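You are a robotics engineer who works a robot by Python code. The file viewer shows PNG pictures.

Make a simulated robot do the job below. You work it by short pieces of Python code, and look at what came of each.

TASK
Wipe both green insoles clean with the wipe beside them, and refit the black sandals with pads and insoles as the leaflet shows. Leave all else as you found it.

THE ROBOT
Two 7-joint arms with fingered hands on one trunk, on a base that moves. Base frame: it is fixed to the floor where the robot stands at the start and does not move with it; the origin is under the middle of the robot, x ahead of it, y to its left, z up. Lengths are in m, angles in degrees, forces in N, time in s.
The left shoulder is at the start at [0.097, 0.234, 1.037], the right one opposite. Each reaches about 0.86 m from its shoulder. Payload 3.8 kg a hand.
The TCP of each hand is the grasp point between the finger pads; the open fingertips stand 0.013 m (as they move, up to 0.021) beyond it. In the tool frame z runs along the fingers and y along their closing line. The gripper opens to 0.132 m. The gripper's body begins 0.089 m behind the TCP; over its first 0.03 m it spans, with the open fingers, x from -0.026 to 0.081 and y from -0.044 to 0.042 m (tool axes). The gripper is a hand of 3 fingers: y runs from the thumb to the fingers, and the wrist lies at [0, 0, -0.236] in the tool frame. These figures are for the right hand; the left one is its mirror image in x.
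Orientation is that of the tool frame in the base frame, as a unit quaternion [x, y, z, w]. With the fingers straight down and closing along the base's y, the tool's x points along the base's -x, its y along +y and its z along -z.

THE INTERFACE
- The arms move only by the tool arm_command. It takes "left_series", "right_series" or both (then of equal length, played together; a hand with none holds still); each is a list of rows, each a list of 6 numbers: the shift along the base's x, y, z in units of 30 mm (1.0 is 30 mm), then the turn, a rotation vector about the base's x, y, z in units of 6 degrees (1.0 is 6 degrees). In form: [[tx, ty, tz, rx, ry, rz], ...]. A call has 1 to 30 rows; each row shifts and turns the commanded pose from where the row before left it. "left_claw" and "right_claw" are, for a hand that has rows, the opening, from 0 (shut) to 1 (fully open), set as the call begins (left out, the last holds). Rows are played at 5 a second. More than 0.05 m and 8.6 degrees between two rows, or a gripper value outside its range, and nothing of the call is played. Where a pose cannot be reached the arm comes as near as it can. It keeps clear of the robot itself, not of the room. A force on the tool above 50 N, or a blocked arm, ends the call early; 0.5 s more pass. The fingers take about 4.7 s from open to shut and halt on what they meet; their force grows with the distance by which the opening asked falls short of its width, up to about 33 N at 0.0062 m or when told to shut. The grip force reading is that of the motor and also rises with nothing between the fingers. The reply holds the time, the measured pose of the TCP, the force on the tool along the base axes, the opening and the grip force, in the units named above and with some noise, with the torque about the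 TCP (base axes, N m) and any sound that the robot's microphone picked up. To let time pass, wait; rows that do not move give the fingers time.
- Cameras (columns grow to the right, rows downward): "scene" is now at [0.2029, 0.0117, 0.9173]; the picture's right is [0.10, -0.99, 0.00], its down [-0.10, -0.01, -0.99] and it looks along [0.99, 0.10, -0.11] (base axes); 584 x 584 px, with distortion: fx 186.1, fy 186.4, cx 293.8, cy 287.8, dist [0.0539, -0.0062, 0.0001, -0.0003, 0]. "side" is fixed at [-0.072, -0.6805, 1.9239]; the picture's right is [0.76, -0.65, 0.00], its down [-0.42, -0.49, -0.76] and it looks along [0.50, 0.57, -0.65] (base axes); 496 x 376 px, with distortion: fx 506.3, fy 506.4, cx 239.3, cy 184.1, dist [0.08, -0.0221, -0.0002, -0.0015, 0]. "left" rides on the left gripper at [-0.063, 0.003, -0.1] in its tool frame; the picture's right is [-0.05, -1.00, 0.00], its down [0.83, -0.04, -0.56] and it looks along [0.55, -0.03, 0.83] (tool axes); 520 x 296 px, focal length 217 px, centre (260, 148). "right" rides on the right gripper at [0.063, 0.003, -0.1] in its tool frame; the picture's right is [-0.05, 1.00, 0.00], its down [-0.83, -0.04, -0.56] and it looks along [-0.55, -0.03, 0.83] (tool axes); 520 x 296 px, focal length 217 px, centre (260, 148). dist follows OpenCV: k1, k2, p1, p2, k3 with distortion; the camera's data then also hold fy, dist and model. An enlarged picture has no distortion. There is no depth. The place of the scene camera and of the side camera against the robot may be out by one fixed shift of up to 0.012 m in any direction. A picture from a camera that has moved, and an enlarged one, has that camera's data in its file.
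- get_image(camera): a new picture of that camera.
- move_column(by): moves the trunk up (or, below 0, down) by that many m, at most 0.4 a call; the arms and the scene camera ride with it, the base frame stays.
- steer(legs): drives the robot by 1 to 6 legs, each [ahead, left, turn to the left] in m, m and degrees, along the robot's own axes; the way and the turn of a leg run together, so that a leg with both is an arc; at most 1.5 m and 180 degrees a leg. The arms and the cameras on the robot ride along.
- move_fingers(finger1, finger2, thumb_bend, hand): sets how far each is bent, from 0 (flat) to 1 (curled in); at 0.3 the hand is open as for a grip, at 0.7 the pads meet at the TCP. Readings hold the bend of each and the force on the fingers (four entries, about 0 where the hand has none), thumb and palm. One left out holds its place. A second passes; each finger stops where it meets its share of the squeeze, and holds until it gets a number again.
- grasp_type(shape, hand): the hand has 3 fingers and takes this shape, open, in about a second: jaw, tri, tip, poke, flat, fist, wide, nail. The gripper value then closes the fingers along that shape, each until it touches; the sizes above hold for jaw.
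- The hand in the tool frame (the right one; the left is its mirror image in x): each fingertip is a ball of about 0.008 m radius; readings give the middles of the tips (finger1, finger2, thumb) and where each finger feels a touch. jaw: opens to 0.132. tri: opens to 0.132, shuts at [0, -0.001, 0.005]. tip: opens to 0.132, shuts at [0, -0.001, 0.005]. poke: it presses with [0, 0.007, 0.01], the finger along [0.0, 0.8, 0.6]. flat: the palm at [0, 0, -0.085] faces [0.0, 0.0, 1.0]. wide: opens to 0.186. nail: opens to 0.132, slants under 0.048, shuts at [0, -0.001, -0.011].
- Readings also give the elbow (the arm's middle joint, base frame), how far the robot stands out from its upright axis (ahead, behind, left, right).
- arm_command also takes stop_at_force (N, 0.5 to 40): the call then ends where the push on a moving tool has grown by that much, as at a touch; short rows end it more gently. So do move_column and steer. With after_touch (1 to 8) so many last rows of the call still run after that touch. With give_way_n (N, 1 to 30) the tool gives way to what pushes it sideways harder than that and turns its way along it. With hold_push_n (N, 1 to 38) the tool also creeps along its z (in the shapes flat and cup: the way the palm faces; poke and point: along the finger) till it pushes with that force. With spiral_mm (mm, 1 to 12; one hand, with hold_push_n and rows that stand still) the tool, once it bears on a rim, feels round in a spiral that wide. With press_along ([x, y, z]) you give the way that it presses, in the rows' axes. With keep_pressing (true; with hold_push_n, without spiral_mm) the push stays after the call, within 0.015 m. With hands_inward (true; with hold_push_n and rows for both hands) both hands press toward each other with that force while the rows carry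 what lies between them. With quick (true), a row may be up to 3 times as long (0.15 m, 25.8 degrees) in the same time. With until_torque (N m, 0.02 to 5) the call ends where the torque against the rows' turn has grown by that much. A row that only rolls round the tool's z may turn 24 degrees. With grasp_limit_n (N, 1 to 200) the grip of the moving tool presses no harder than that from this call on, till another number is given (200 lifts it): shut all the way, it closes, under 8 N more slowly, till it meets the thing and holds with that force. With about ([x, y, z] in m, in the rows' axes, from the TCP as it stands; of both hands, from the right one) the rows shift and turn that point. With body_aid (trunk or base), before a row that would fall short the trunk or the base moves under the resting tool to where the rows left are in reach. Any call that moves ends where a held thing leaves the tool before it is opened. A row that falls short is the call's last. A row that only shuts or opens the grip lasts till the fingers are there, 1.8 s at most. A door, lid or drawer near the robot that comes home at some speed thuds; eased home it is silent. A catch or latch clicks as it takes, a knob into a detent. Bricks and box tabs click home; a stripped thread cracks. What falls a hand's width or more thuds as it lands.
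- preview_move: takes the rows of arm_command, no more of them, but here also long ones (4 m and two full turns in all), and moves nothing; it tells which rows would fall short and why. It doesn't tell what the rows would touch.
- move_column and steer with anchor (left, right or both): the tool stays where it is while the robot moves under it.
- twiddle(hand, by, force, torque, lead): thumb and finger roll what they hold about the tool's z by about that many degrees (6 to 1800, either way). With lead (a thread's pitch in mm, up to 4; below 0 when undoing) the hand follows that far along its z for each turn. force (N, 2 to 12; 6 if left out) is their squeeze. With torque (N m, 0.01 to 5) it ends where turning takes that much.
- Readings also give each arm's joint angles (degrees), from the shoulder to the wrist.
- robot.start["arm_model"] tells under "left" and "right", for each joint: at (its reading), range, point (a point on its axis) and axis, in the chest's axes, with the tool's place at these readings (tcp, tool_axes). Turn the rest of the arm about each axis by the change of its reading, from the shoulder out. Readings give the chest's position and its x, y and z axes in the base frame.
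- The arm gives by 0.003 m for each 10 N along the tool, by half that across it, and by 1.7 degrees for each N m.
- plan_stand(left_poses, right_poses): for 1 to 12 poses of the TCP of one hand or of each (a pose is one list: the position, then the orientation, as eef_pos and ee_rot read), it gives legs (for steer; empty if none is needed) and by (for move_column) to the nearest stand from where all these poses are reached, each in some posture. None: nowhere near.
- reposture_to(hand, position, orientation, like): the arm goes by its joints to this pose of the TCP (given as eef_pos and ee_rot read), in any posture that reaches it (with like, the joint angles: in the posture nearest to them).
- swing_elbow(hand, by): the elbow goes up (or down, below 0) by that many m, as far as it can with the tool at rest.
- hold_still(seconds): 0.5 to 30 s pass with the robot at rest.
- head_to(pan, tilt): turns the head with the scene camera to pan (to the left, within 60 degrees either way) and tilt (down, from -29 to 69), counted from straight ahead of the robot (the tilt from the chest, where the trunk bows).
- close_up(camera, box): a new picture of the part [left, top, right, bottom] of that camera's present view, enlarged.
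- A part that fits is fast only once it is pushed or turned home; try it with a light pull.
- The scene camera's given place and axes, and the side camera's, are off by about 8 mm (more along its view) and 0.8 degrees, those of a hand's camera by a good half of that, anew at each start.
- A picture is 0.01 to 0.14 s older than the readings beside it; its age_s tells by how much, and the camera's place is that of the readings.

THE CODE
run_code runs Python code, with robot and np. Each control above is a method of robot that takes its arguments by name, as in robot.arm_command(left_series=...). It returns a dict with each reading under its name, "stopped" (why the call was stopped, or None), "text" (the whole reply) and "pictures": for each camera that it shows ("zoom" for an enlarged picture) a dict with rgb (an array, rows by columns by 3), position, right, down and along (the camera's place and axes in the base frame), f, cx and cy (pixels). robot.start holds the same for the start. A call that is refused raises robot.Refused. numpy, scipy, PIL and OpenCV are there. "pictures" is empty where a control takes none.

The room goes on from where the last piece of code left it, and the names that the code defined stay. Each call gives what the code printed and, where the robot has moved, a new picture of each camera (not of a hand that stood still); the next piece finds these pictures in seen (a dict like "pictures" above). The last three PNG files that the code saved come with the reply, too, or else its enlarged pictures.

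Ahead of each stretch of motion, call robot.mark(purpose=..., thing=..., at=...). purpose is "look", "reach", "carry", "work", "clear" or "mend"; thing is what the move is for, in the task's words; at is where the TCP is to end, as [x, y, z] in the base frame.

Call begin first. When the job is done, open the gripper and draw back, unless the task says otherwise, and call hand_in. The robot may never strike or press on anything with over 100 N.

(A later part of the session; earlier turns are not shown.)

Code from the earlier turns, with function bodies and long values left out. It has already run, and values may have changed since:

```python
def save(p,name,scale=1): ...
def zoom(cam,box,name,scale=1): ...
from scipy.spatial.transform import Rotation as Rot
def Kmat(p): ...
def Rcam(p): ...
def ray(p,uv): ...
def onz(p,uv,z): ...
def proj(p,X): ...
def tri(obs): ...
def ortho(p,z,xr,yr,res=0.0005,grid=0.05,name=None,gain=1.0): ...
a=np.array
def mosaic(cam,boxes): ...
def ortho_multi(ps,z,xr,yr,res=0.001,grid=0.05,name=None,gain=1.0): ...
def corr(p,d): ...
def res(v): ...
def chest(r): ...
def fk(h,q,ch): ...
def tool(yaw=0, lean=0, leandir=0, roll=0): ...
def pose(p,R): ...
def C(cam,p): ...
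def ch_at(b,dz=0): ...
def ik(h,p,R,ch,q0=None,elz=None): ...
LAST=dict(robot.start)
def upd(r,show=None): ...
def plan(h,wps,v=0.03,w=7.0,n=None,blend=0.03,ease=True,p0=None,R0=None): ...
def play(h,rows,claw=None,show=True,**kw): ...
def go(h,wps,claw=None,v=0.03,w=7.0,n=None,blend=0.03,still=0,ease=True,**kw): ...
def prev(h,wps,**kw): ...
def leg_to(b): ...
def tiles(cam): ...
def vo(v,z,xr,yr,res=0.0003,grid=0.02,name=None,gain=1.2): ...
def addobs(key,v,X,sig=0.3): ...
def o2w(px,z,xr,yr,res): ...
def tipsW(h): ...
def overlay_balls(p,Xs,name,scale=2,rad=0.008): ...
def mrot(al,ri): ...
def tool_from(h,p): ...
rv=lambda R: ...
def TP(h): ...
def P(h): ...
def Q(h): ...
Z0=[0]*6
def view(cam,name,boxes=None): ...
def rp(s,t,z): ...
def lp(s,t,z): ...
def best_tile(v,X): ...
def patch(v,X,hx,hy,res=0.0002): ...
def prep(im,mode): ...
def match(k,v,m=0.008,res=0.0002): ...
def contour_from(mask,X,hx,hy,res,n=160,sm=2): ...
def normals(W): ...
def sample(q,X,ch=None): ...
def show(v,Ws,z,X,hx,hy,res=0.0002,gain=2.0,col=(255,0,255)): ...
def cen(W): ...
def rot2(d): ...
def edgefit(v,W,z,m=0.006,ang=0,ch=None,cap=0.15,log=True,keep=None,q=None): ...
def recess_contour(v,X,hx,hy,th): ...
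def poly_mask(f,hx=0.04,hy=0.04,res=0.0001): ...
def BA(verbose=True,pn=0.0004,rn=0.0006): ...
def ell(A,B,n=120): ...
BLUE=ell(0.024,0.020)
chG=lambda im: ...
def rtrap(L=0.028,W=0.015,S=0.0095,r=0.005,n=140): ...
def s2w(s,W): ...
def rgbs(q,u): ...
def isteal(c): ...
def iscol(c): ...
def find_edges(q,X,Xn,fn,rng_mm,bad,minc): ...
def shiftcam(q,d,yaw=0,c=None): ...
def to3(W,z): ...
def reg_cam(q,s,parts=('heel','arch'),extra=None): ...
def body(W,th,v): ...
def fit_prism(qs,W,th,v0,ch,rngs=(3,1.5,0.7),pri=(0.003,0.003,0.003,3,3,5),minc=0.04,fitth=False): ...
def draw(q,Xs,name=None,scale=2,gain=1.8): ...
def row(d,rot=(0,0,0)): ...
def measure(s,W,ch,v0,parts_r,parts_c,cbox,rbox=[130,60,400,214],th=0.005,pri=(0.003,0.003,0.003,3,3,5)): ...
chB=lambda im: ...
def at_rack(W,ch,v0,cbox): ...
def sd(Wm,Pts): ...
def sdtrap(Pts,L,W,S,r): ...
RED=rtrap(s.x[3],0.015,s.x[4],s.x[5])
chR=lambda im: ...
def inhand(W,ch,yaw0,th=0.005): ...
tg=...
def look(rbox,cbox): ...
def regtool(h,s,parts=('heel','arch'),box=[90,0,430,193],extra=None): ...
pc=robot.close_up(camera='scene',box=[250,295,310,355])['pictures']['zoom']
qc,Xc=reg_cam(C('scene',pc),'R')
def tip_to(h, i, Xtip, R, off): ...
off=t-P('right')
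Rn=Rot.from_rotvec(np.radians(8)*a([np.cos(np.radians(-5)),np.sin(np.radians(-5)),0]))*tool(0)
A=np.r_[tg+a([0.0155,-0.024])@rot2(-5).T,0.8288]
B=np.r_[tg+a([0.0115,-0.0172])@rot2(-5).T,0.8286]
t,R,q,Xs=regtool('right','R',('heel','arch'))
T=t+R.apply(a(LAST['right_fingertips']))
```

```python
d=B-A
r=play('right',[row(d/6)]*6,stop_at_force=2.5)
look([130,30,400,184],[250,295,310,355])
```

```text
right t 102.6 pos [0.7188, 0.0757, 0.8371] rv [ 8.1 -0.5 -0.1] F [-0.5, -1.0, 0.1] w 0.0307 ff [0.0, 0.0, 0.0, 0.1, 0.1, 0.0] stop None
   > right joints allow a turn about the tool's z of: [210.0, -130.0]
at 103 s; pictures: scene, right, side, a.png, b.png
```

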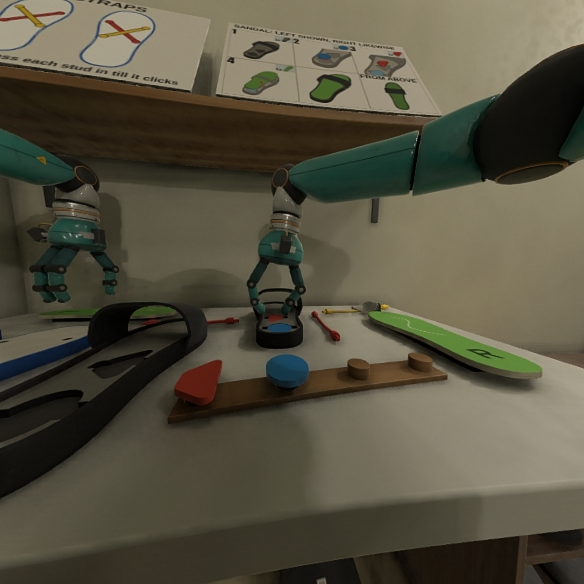

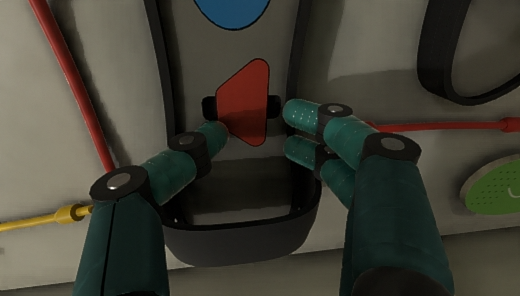

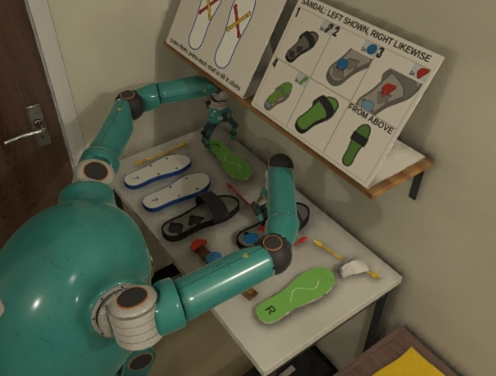

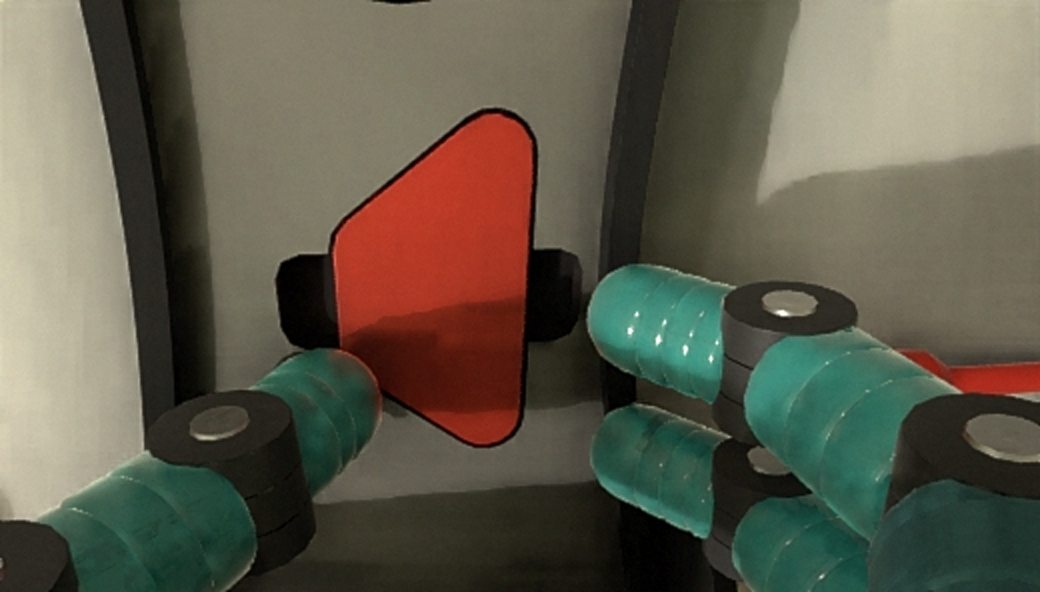

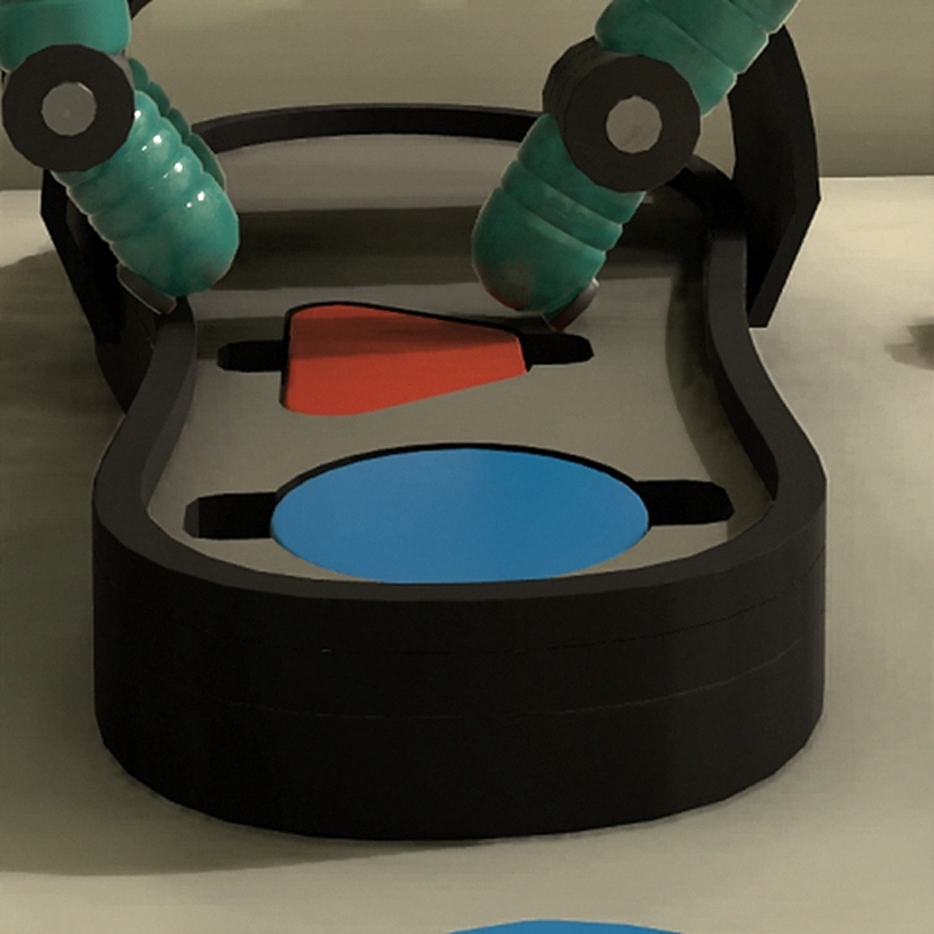

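```python
robot.mark(purpose='work',thing='press the red pad home',at=[0.708,0.096,0.834])
d=np.r_[a([-0.0115,0.0192])@rot2(-5).T,0.001]
r=play('right',[row(d/2),row(d/2)]+[row([0,0,-0.0015])]*6,stop_at_force=8)
robot.mark(purpose='reach',thing='blue pad for the left sandal',at=[0.5085,0.083,0.831])
p=P('right')
r=go('right',[(p+[-0.01,0,0.028],None),([0.5085,0.083,0.862],tool(1.3)),([0.5085,0.083,0.843],tool(1.3))],claw=0.39,v=0.025,blend=0.02)
v=at_rack(BLUE,chB,[0.5085,0.083,0.824,0,0,1.3],None)
print(LAST['right_elbow'],LAST['right_joint angles'])
prev('right',[([0.5085,0.083,0.86],None),([0.498,0.2545,0.86],tool(-5)),([0.498,0.2545,0.832],tool(-5))])
draw(robot.close_up(camera='scene',box=[250,295,310,355])['pictures']['zoom'],[],'b.png',1.6)
```

```text
right t 105.3 pos [0.7107, 0.0957, 0.8351] rv [ 7.9 -0.6 -0.2] F [0.4, -0.7, 1.0] w 0.0321 ff [0.0, 0.0, 0.1, 0.0, 0.8, 0.0] stop stopped in row 8 (right hand): the force on the tool changed by as much as was asked; the commanded pose now lies on the row's line, as far along as the tool got
   > right joints allow a turn about the tool's z of: [210.0, -130.0]
   > stopped in row 8 (right hand): the force on the tool changed by as much as was asked; the commanded pose now lies on the row's line, as far along as the tool got
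right t 108.0 pos [0.5076, 0.0834, 0.8405] rv [0.1 0.2 1.3] F [0.0, 0.5, -0.8] w 0.0506 ff [0.0, 0.0, 0.0, 0.1, 0.0, 0.0] stop None
   > right joints allow a turn about the tool's z of: [200.0, -170.0]
  part [0.5083 0.0846 0.826 ] [-0.   -0.    0.69] th 0.005 n [73, 40] med res 0.28
pad - tcp [  0.5117   1.0639 -17.5799] tool [0.08 0.13 1.33]
[0.4763, -0.2141, 1.0663] [121.8, 37.0, -71.7, 117.2, 96.7, -91.5, -1.9]
every row is in reach
right fingertips at the last pose, as now bent (base frame): [[0.49, 0.288, 0.825], [0.514, 0.286, 0.824], [0.495, 0.219, 0.825]]
at 108 s; pictures: scene, right, side, a.png, b.png
```

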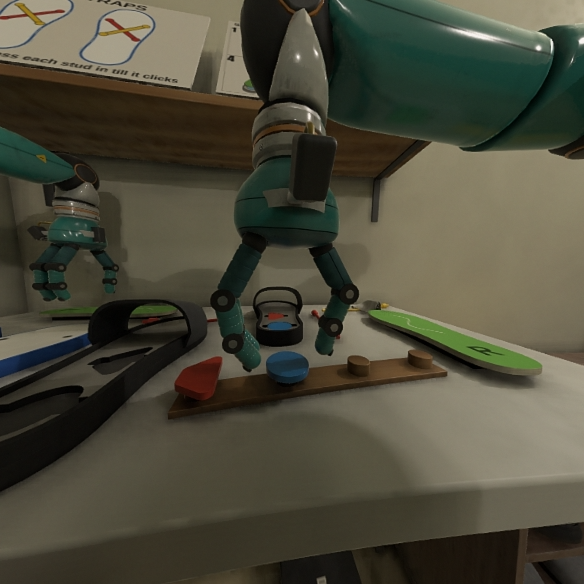

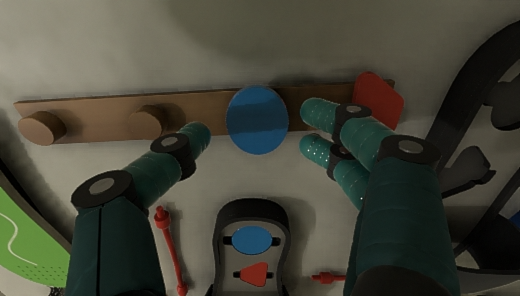

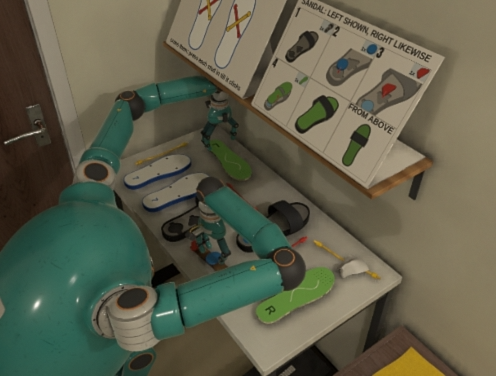

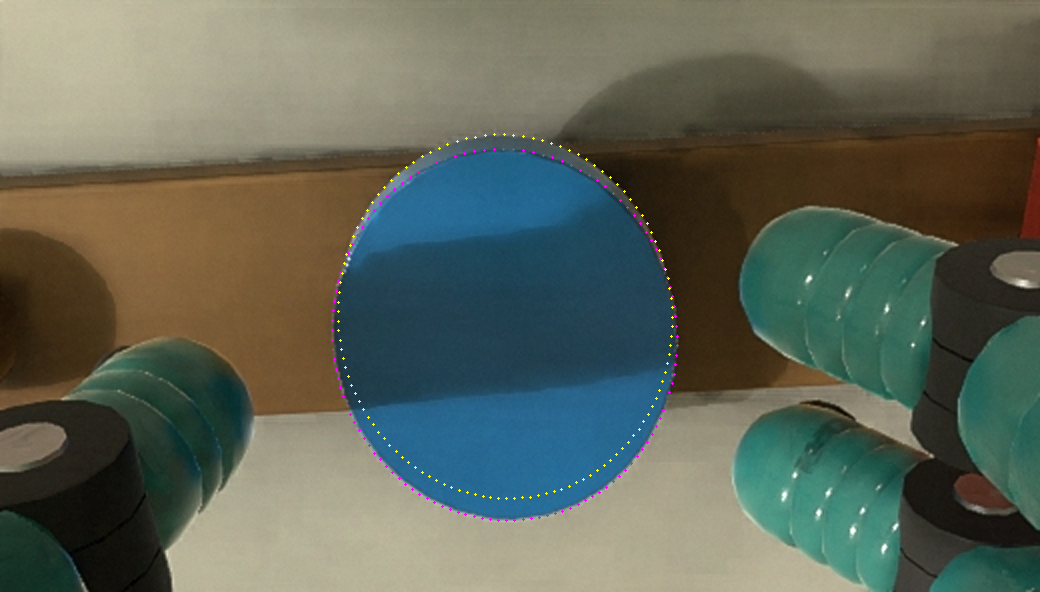

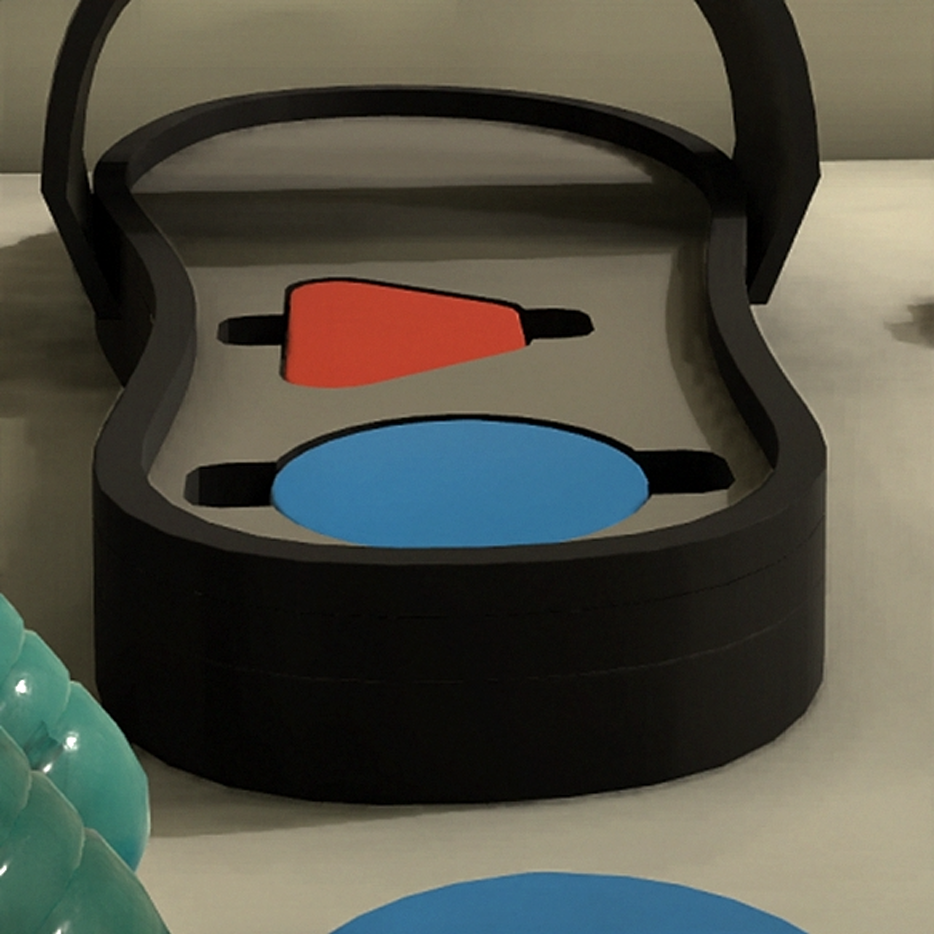

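```python
chBl=lambda im:(im[...,2]-im[...,0])/100.
v=at_rack(BLUE,chBl,[0.5085,0.084,0.825,0,0,1.3],None)
d=v[:3]-P('right')+[0,-0.0008,0.0068]; print(d)
r=play('right',[row(d*0.4,[0,0,-0.2]),row(d*0.35),row(d*0.25)])
r=play('right',[Z0]*2,claw=0.2,grasp_limit_n=5)
print(r['right_fingertips'],r.get('right_touch'))
v=inhand(BLUE,chBl,1.2)
ff=r['right_finger forces']
if min(ff[0],ff[1],ff[4])>0.8:
    tg=s2w('L',[0,0]); print('target',tg)
    robot.mark(purpose='carry',thing='blue pad into the left sandal heel',at=[float(tg[0]),float(tg[1]),0.835])
    p=P('right')
    r=go('right',[(p+[0,0,0.03],None),(np.r_[tg+[0,-0.001],0.862],tool(-5)),(np.r_[tg+[0,-0.001],0.845],tool(-5))],v=0.022,blend=0.02)
    robot.mark(purpose='look',thing='left sandal heel',at=[float(x) for x in P('right')])
    r=upd(robot.head_to(pan=22,tilt=12)); print(r['head pan, tilt'])
    print(proj(C('scene',r['pictures']['scene']),np.r_[tg,0.825]))
```

```text
part [0.51   0.0842 0.8234] [-0.    0.    4.99] th 0.005 n [71, 32] med res 0.56
pad - tcp [  2.1794   0.7246 -20.1718] tool [0.08 0.13 1.33]
[ 0.0022 -0.0001 -0.0134]
right t 108.9 pos [0.5102, 0.0821, 0.8284] rv [0.1 0.2 1.3] F [-0.4, 0.5, 0.5] w 0.0506 ff [0.1, 0.0, 0.0, 0.0, 0.1, 0.0] stop None
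   > right joints allow a turn about the tool's z of: [170.0, -170.0]
right t 110.1 pos [0.5103, 0.0822, 0.8287] rv [0.1 0.2 1.3] F [-0.8, 0.0, 0.2] w 0.0342 ff [2.6, 2.2, 0.0, 0.1, 4.6, 0.0] stop None
   > right joints allow a turn about the tool's z of: [170.0, -170.0]
[[0.0115, 0.0255, 0.0048], [-0.0122, 0.0252, 0.005], [-0.0002, -0.0264, 0.0044]] [[0.0108, 0.0192, 0.0049], [-0.0088, 0.019, 0.0052], [-0.0002, -0.0185, 0.0052]]
  part [0.5109 0.0857 0.8243] [-6.49  4.87 10.47] th 0.005 n [50, 42] med res 0.63
pad - tcp [ 0.419   1.4985 -5.9475] tool [0.1  0.21 1.25]
target [0.498  0.2548]
right t 112.9 pos [0.4975, 0.2521, 0.8424] rv [-0.1  0.1 -5.2] F [-0.7, -0.5, -0.8] w 0.0342 ff [2.6, 2.0, 0.1, 0.1, 4.5, 0.0] stop None
   > right joints allow a turn about the tool's z of: [160.0, -180.0]
[22.0, 11.9]
Traceback (most recent call last):
  File "code58", line 17, in <module>
    print(proj(C('scene',r['pictures']['scene']),np.r_[tg,0.825]))
                         ~~~~~~~~~~~~~^^^^^^^^^
KeyError: 'scene'
at 114 s; pictures: scene, right, side, a.png, c.png
```

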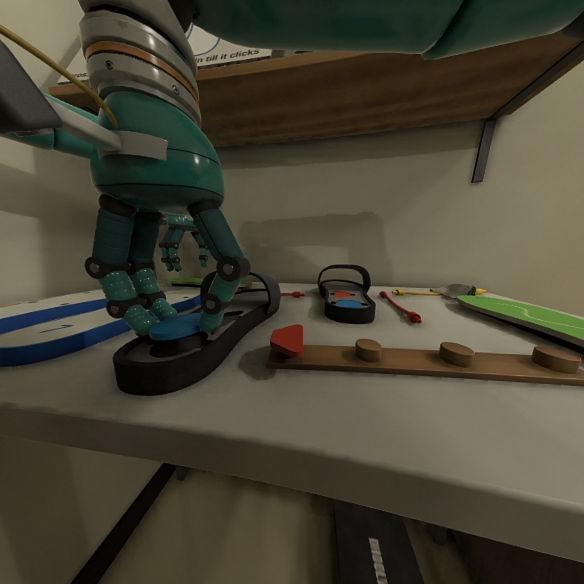

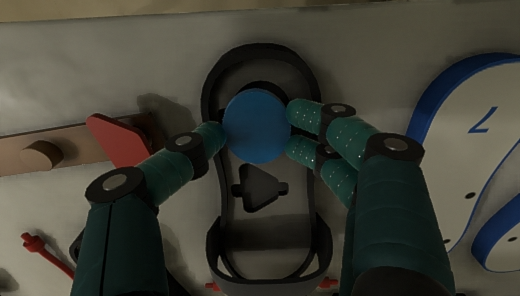

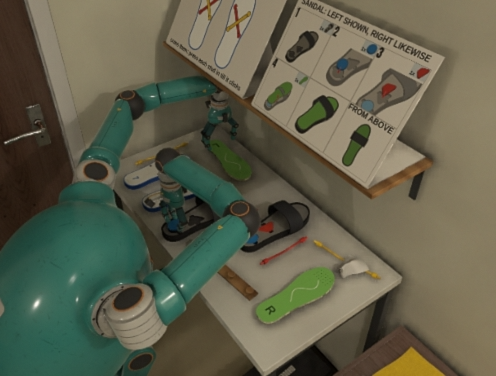

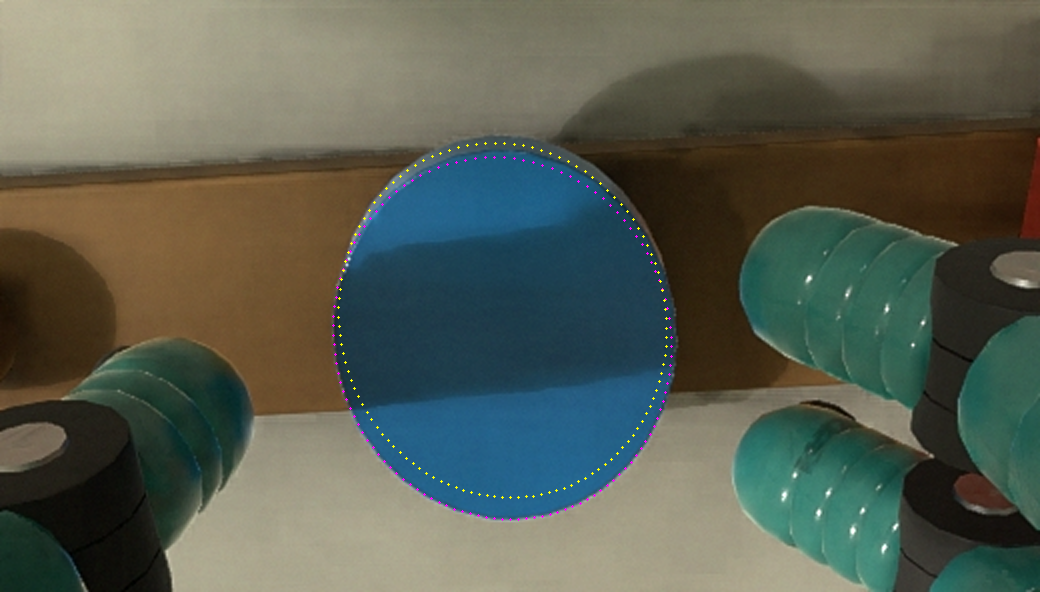

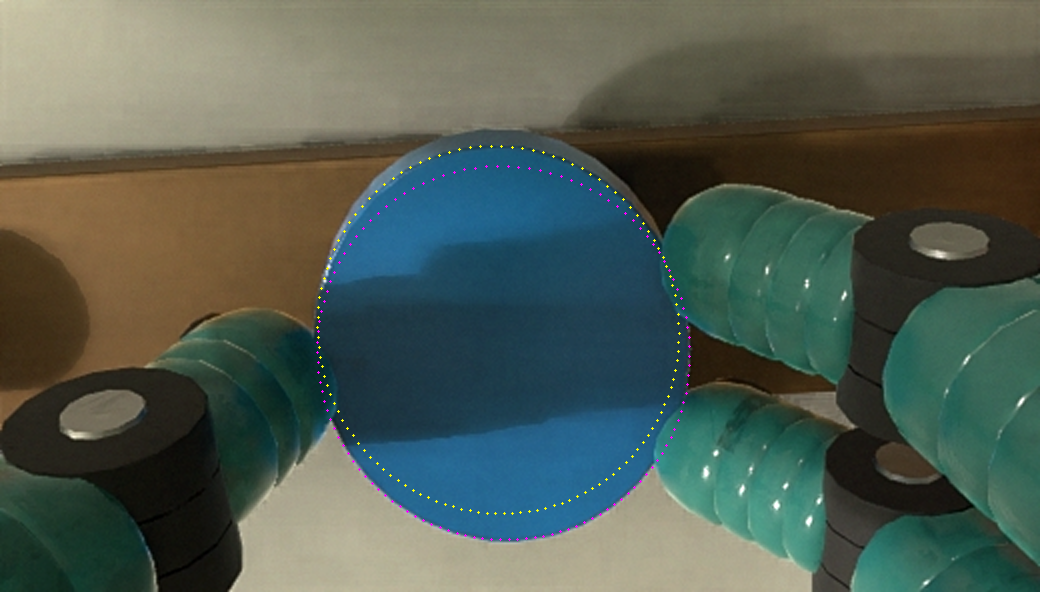

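```python
v=inhand(BLUE,chB,-5)
v=measure('L',BLUE,chB,np.r_[tg,0.839,0,0,-5],('heel','arch'),('heel',),[115,295,235,400]); print((v[:2]-tg)*1000)
```

```text
part [0.4971 0.2536 0.8411] [-1.04 -0.98 -2.85] th 0.005 n [48, 39] med res 0.28
pad - tcp [-1.4101  1.0676 -4.5753] tool [ 0.01 -0.02 -5.01]
  cam shift [-0.68 -1.52 -2.93] yaw -0.3 n [43, 142] med res 0.35
  cam shift [-0.65 -1.28 -0.22] yaw -0.47 n [104] med res 0.21
  part [0.4967 0.252  0.8378] [-0.62 -0.57 -2.99] th 0.005 n [52, 34, 24, 40] med res 0.31
[-1.3247 -2.8498]
at 114 s; pictures: c.png, a.png, b.png
```

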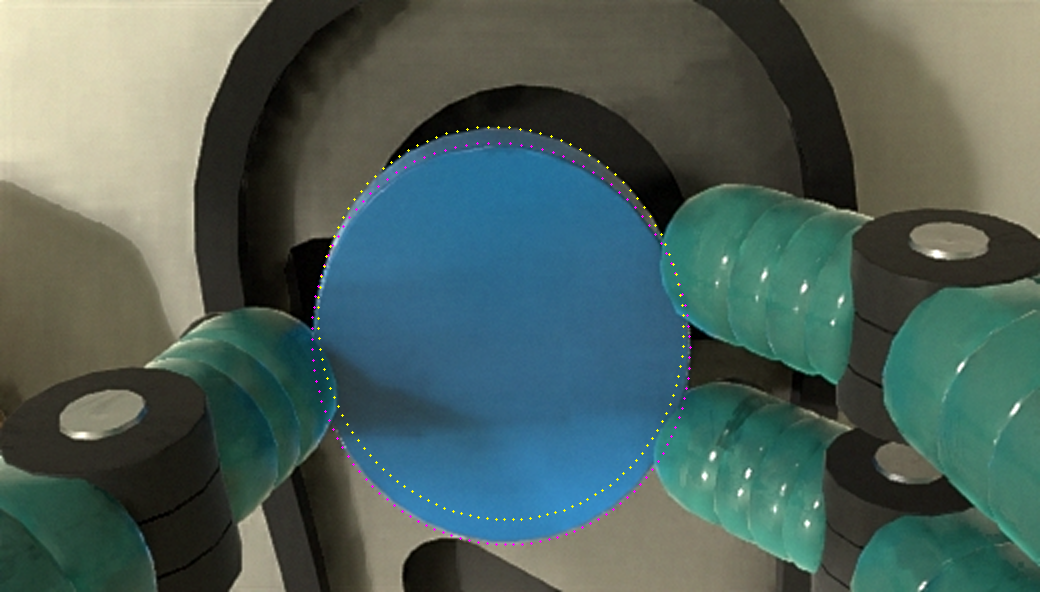

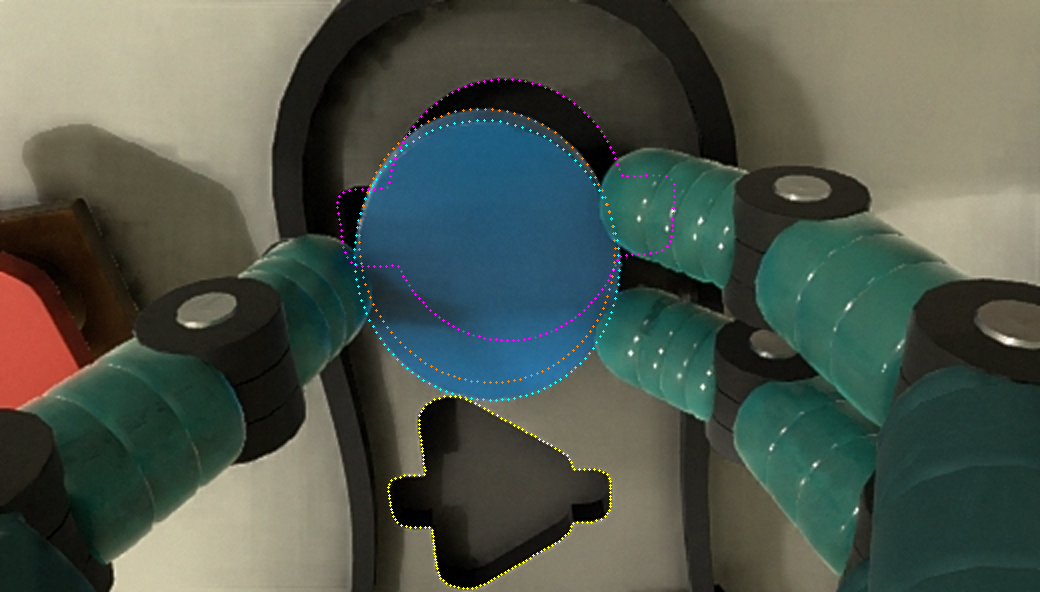

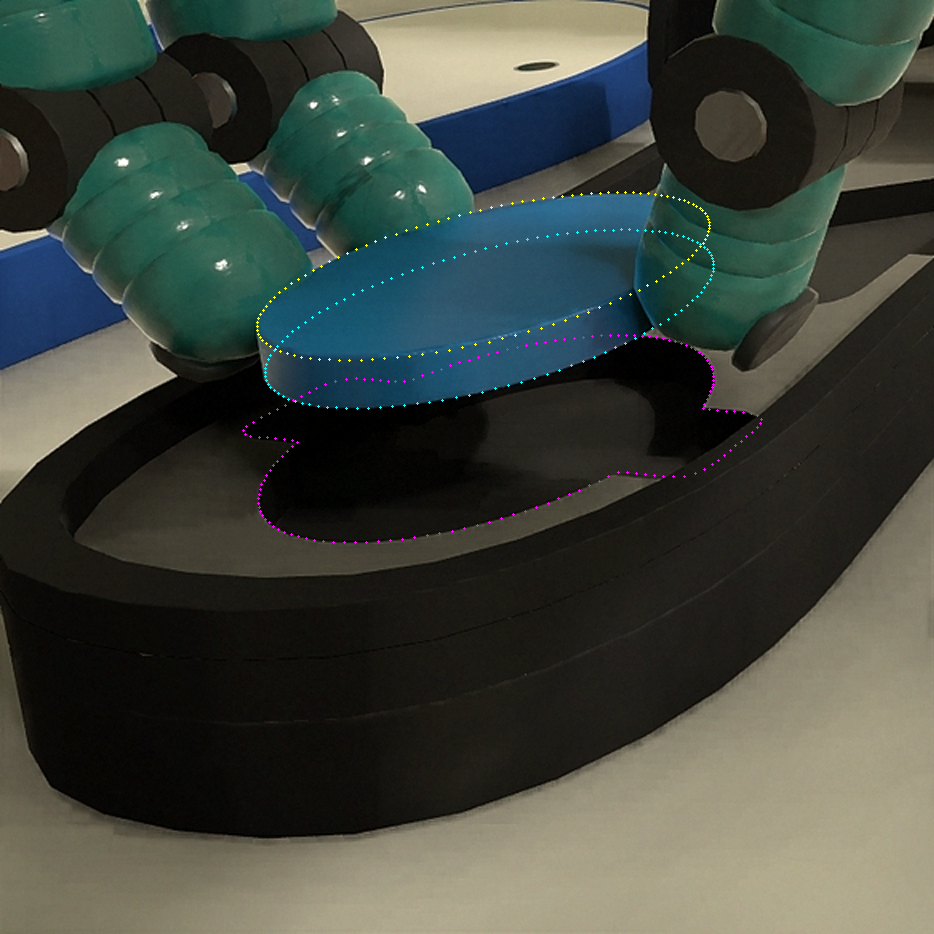

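```python
r=play('right',[row([0.0013,0.00285,-0.004],[0,0,-2]),row([0,0,-0.002]),row([0,0,-0.0012]),row([0,0,-0.0008])],stop_at_force=2.5)
v=measure('L',BLUE,chB,np.r_[tg,0.8298,-0.6,-0.6,-5],('heel','arch'),('heel',),[115,295,235,400]); print((v[:2]-tg)*1000)
if np.linalg.norm(v[:2]-tg)<0.00045:
    r=play('right',[Z0]*2,claw=0.305)
    look([130,50,400,204],[115,295,235,400])
```

```text
right t 115.3 pos [0.4998, 0.254, 0.8349] rv [ 0.   0.  -7.1] F [-0.4, 0.2, -0.4] w 0.0342 ff [2.4, 2.1, 0.0, 0.0, 4.6, 0.0] stop None
   > right joints allow a turn about the tool's z of: [160.0, -180.0]
  cam shift [-0.09 -1.61 -1.59] yaw -0.32 n [61, 128] med res 0.34
  cam shift [-1.56 -2.07  0.38] yaw 0.09 n [63] med res 0.25
  part [0.4986 0.2548 0.8297] [-0.27 -0.66 -5.3 ] th 0.005 n [52, 33, 21, 38] med res 0.23
[ 0.6282 -0.0451]
at 115 s; pictures: scene, right, side, a.png, b.png
```

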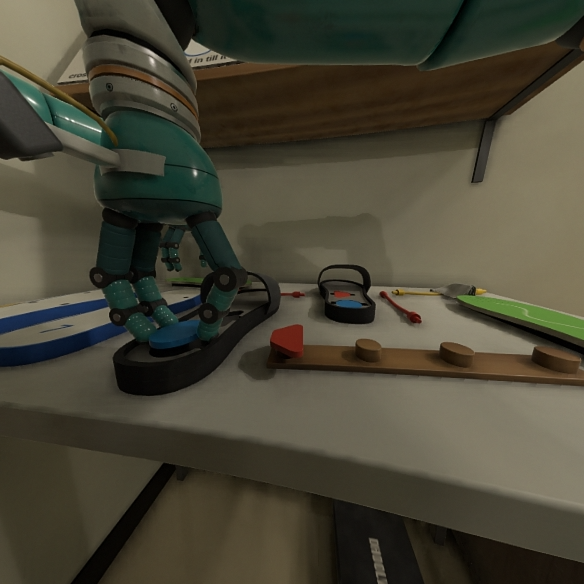

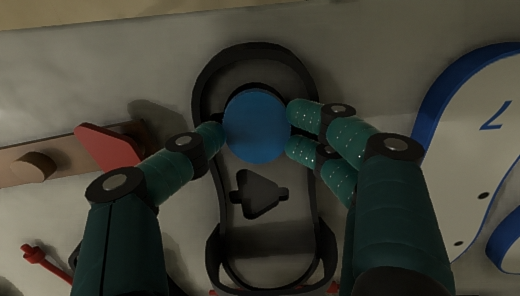

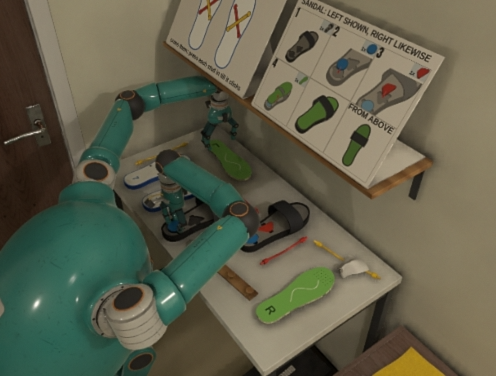

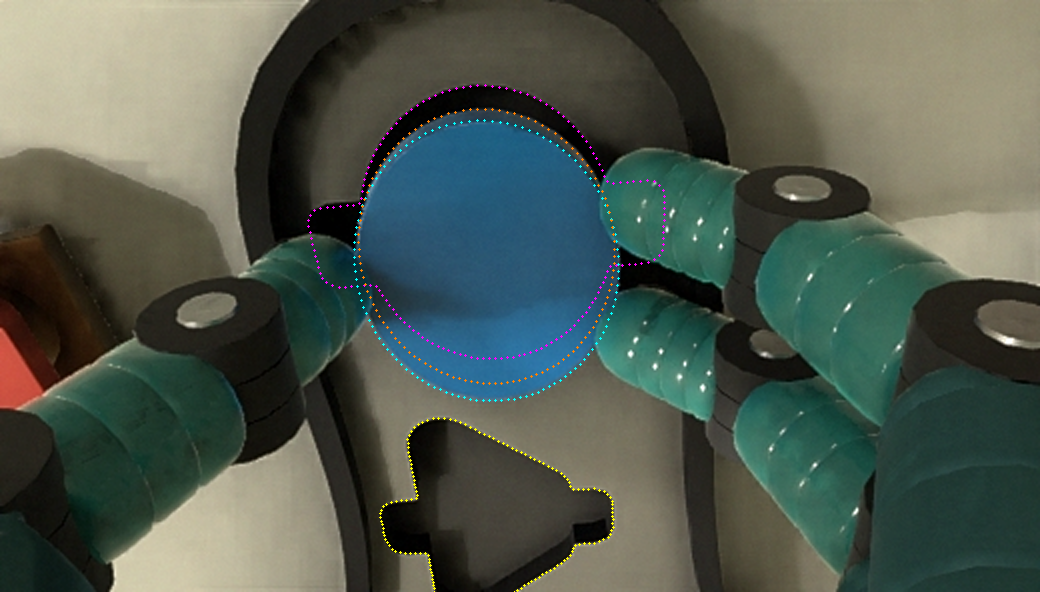

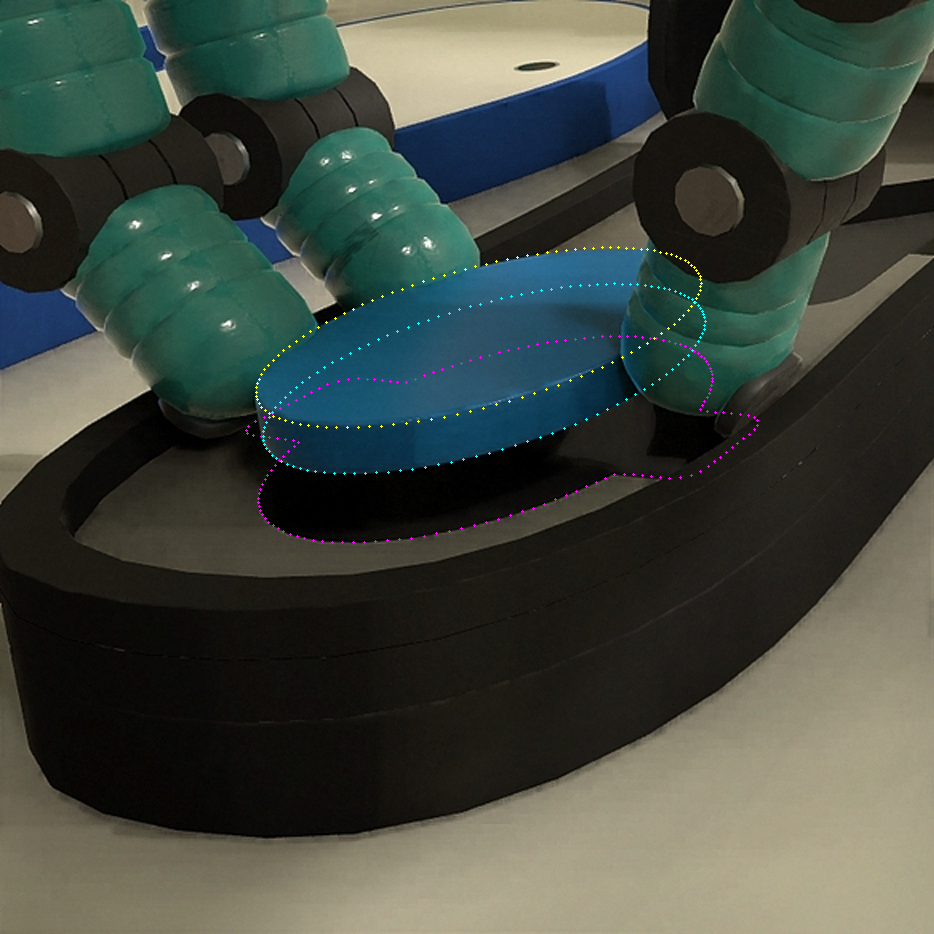

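```python
r=play('right',[row([-0.0008,0,-0.0003])])
v=measure('L',BLUE,chB,np.r_[tg,0.8295,-0.4,-0.6,-5.2],('heel','arch'),('heel',),[115,295,235,400]); print((v[:2]-tg)*1000)
if np.linalg.norm(v[:2]-tg)<0.00045:
    r=play('right',[Z0]*2,claw=0.30)
    look([130,50,400,204],[115,295,235,400])
```

```text
right t 115.8 pos [0.499, 0.2539, 0.835] rv [ 0.   0.  -7.1] F [0.3, 0.1, 0.3] w 0.0342 ff [2.5, 2.1, 0.0, 0.0, 4.6, 0.1] stop None
   > right joints allow a turn about the tool's z of: [160.0, -180.0]
  cam shift [ 0.45 -2.22 -1.2 ] yaw -0.26 n [52, 126] med res 0.34
  cam shift [-0.93 -1.47 -0.08] yaw 0.07 n [58] med res 0.26
  part [0.4976 0.2547 0.8295] [-0.5  -0.62 -5.05] th 0.005 n [51, 33, 21, 37] med res 0.23
[-0.3648 -0.1148]
right t 116.8 pos [0.4991, 0.254, 0.8352] rv [ 0.   0.  -7.1] F [0.0, 0.7, 0.7] w 0.0384 ff [0.0, 0.0, 0.1, 0.0, 0.9, 0.1] stop None
   > right joints allow a turn about the tool's z of: [160.0, -180.0]
at 117 s; pictures: scene, right, side, a.png, b.png
```

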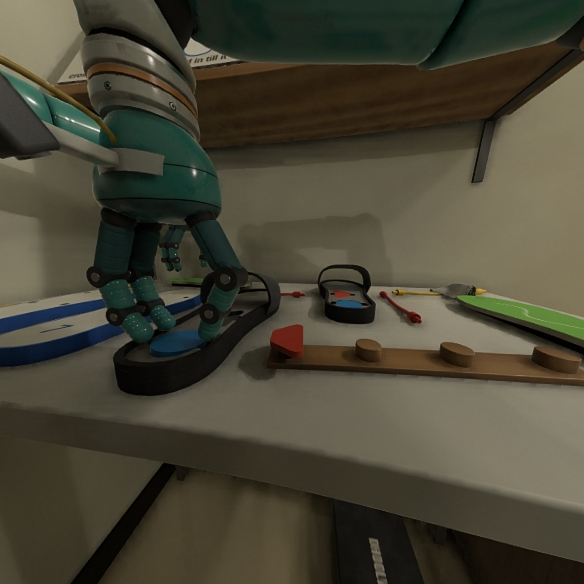

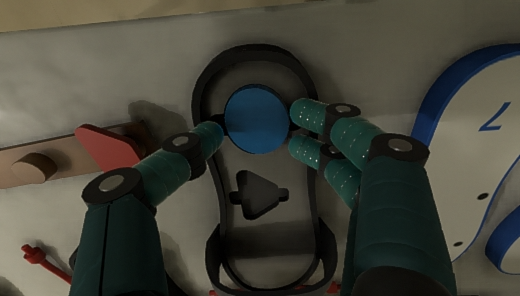

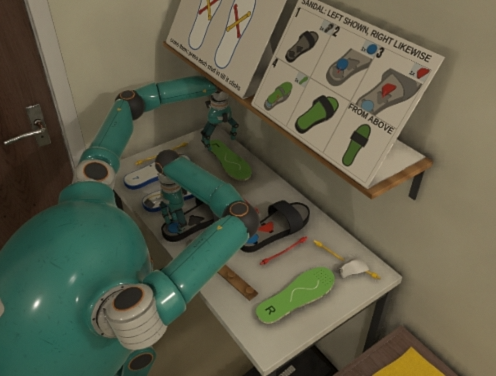

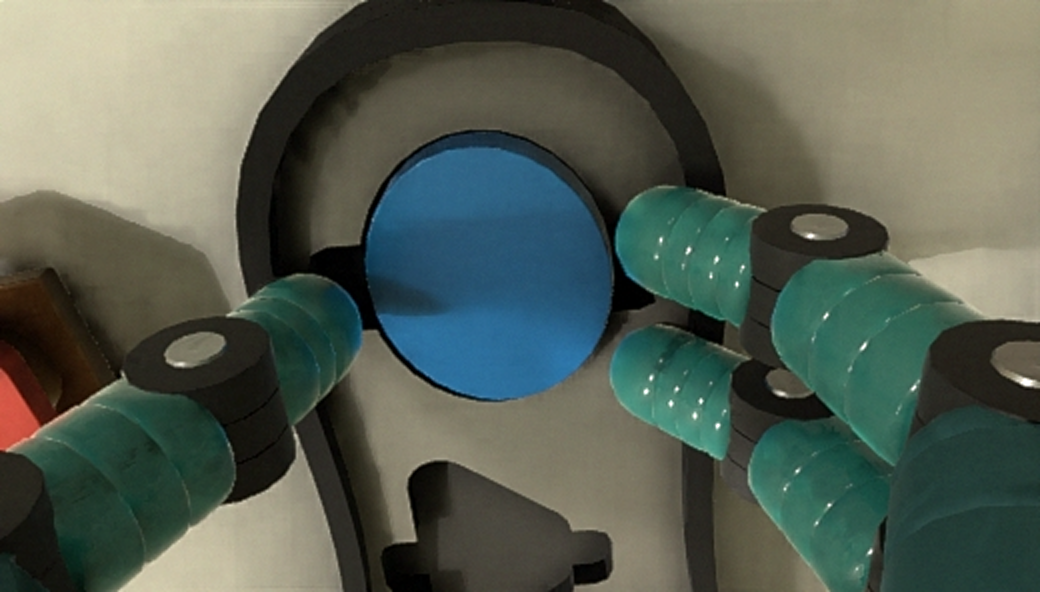

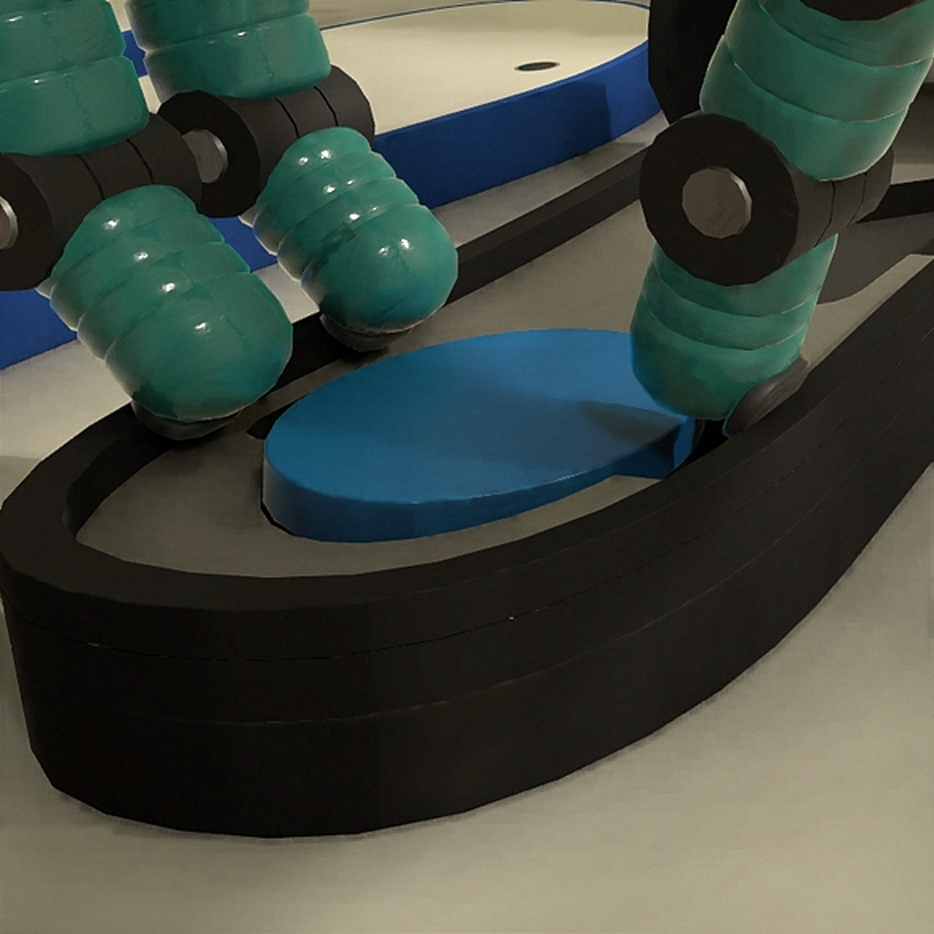

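```python
robot.mark(purpose='work',thing='nudge and press the blue pad home',at=[0.498,0.254,0.831])
r=play('right',[Z0]*2,claw=0.1,grasp_limit_n=3)
look([130,50,400,204],[115,295,235,400])
```

```text
right t 118.1 pos [0.4989, 0.2542, 0.8347] rv [ 0.   0.  -7.1] F [-0.3, 0.7, 0.4] w 0.0111 ff [0.0, 0.1, 0.0, 0.0, 0.0, 0.0] stop None
   > right joints allow a turn about the tool's z of: [160.0, -180.0]
at 118 s; pictures: scene, right, side, a.png, b.png
```

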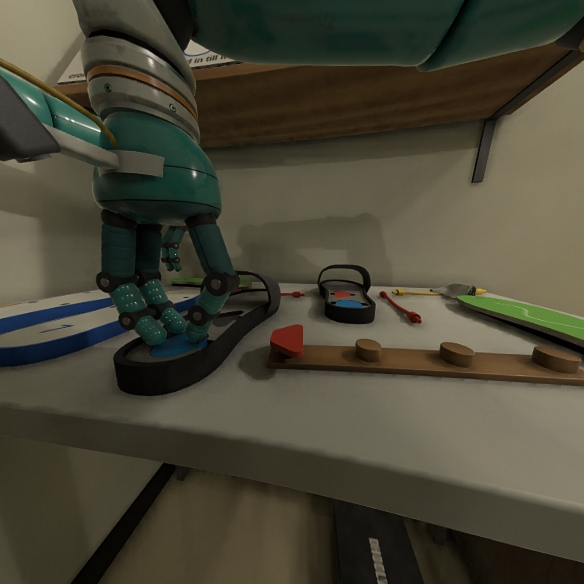

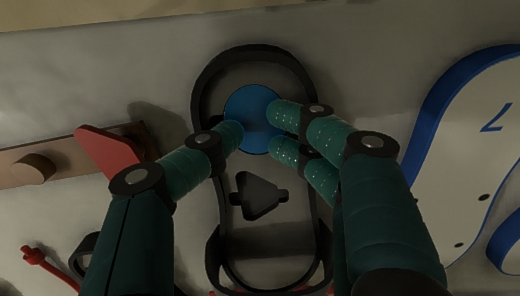

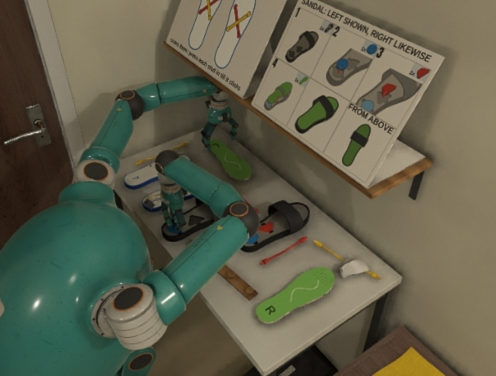

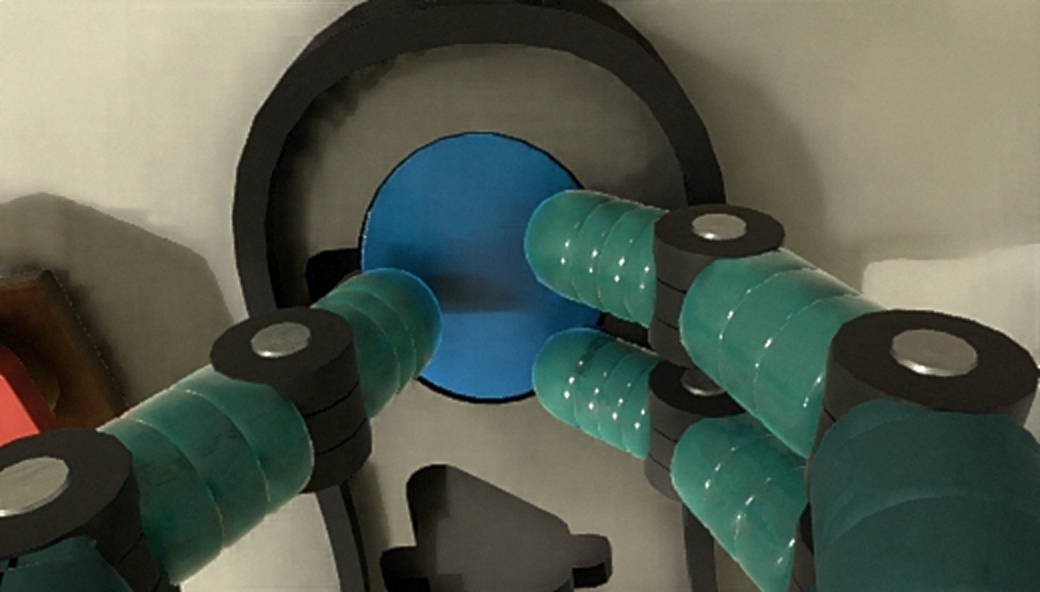

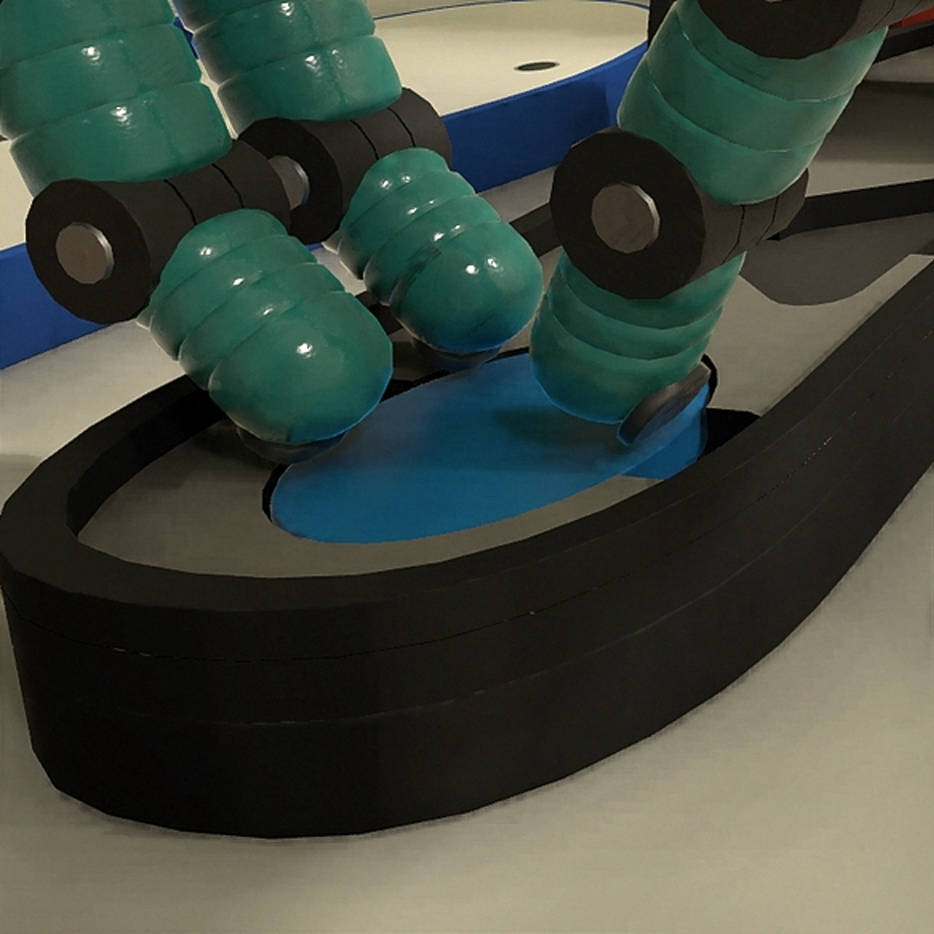

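```python
r=play('right',[row([0,-0.0025,0])]+[row([0,0,-0.0015])]*6,stop_at_force=9)
robot.mark(purpose='reach',thing='red pad for the left sandal',at=[0.507,0.158,0.831])
p=P('right')
r=go('right',[(p+[0,0,0.026],None),([0.507,0.158,0.858],tool(1.3)),([0.507,0.158,0.844],tool(1.3))],claw=0.33,v=0.018,blend=0.015)
v=at_rack(RED,chR,[0.507,0.158,0.825,0,0,181.3],None)
```

```text
right t 120.0 pos [0.4981, 0.2523, 0.8316] rv [ 0.   0.  -7.1] F [-0.2, -0.6, 0.2] w 0.0108 ff [0.0, 0.0, 0.1, 0.0, 0.7, 0.0] stop stopped in row 7 (right hand): the force on the tool changed by as much as was asked; the commanded pose now lies on the row's line, as far along as the tool got
   > right joints allow a turn about the tool's z of: [160.0, -180.0]
   > stopped in row 7 (right hand): the force on the tool changed by as much as was asked; the commanded pose now lies on the row's line, as far along as the tool got
right t 122.4 pos [0.5065, 0.1576, 0.8424] rv [0.2 0.1 1.4] F [-1.3, -0.5, -0.3] w 0.0431 ff [0.0, 0.0, 0.0, 0.0, 0.2, 0.1] stop None
   > right joints allow a turn about the tool's z of: [170.0, -170.0]
  part [0.5067 0.1596 0.8234] [  0.    -0.   181.34] th 0.005 n [103, 33] med res 0.33
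pad - tcp [  0.0181   0.1438 -18.9998] tool [ 0.24 -0.06  1.3 ]
at 122 s; pictures: scene, right, side, a.png
```

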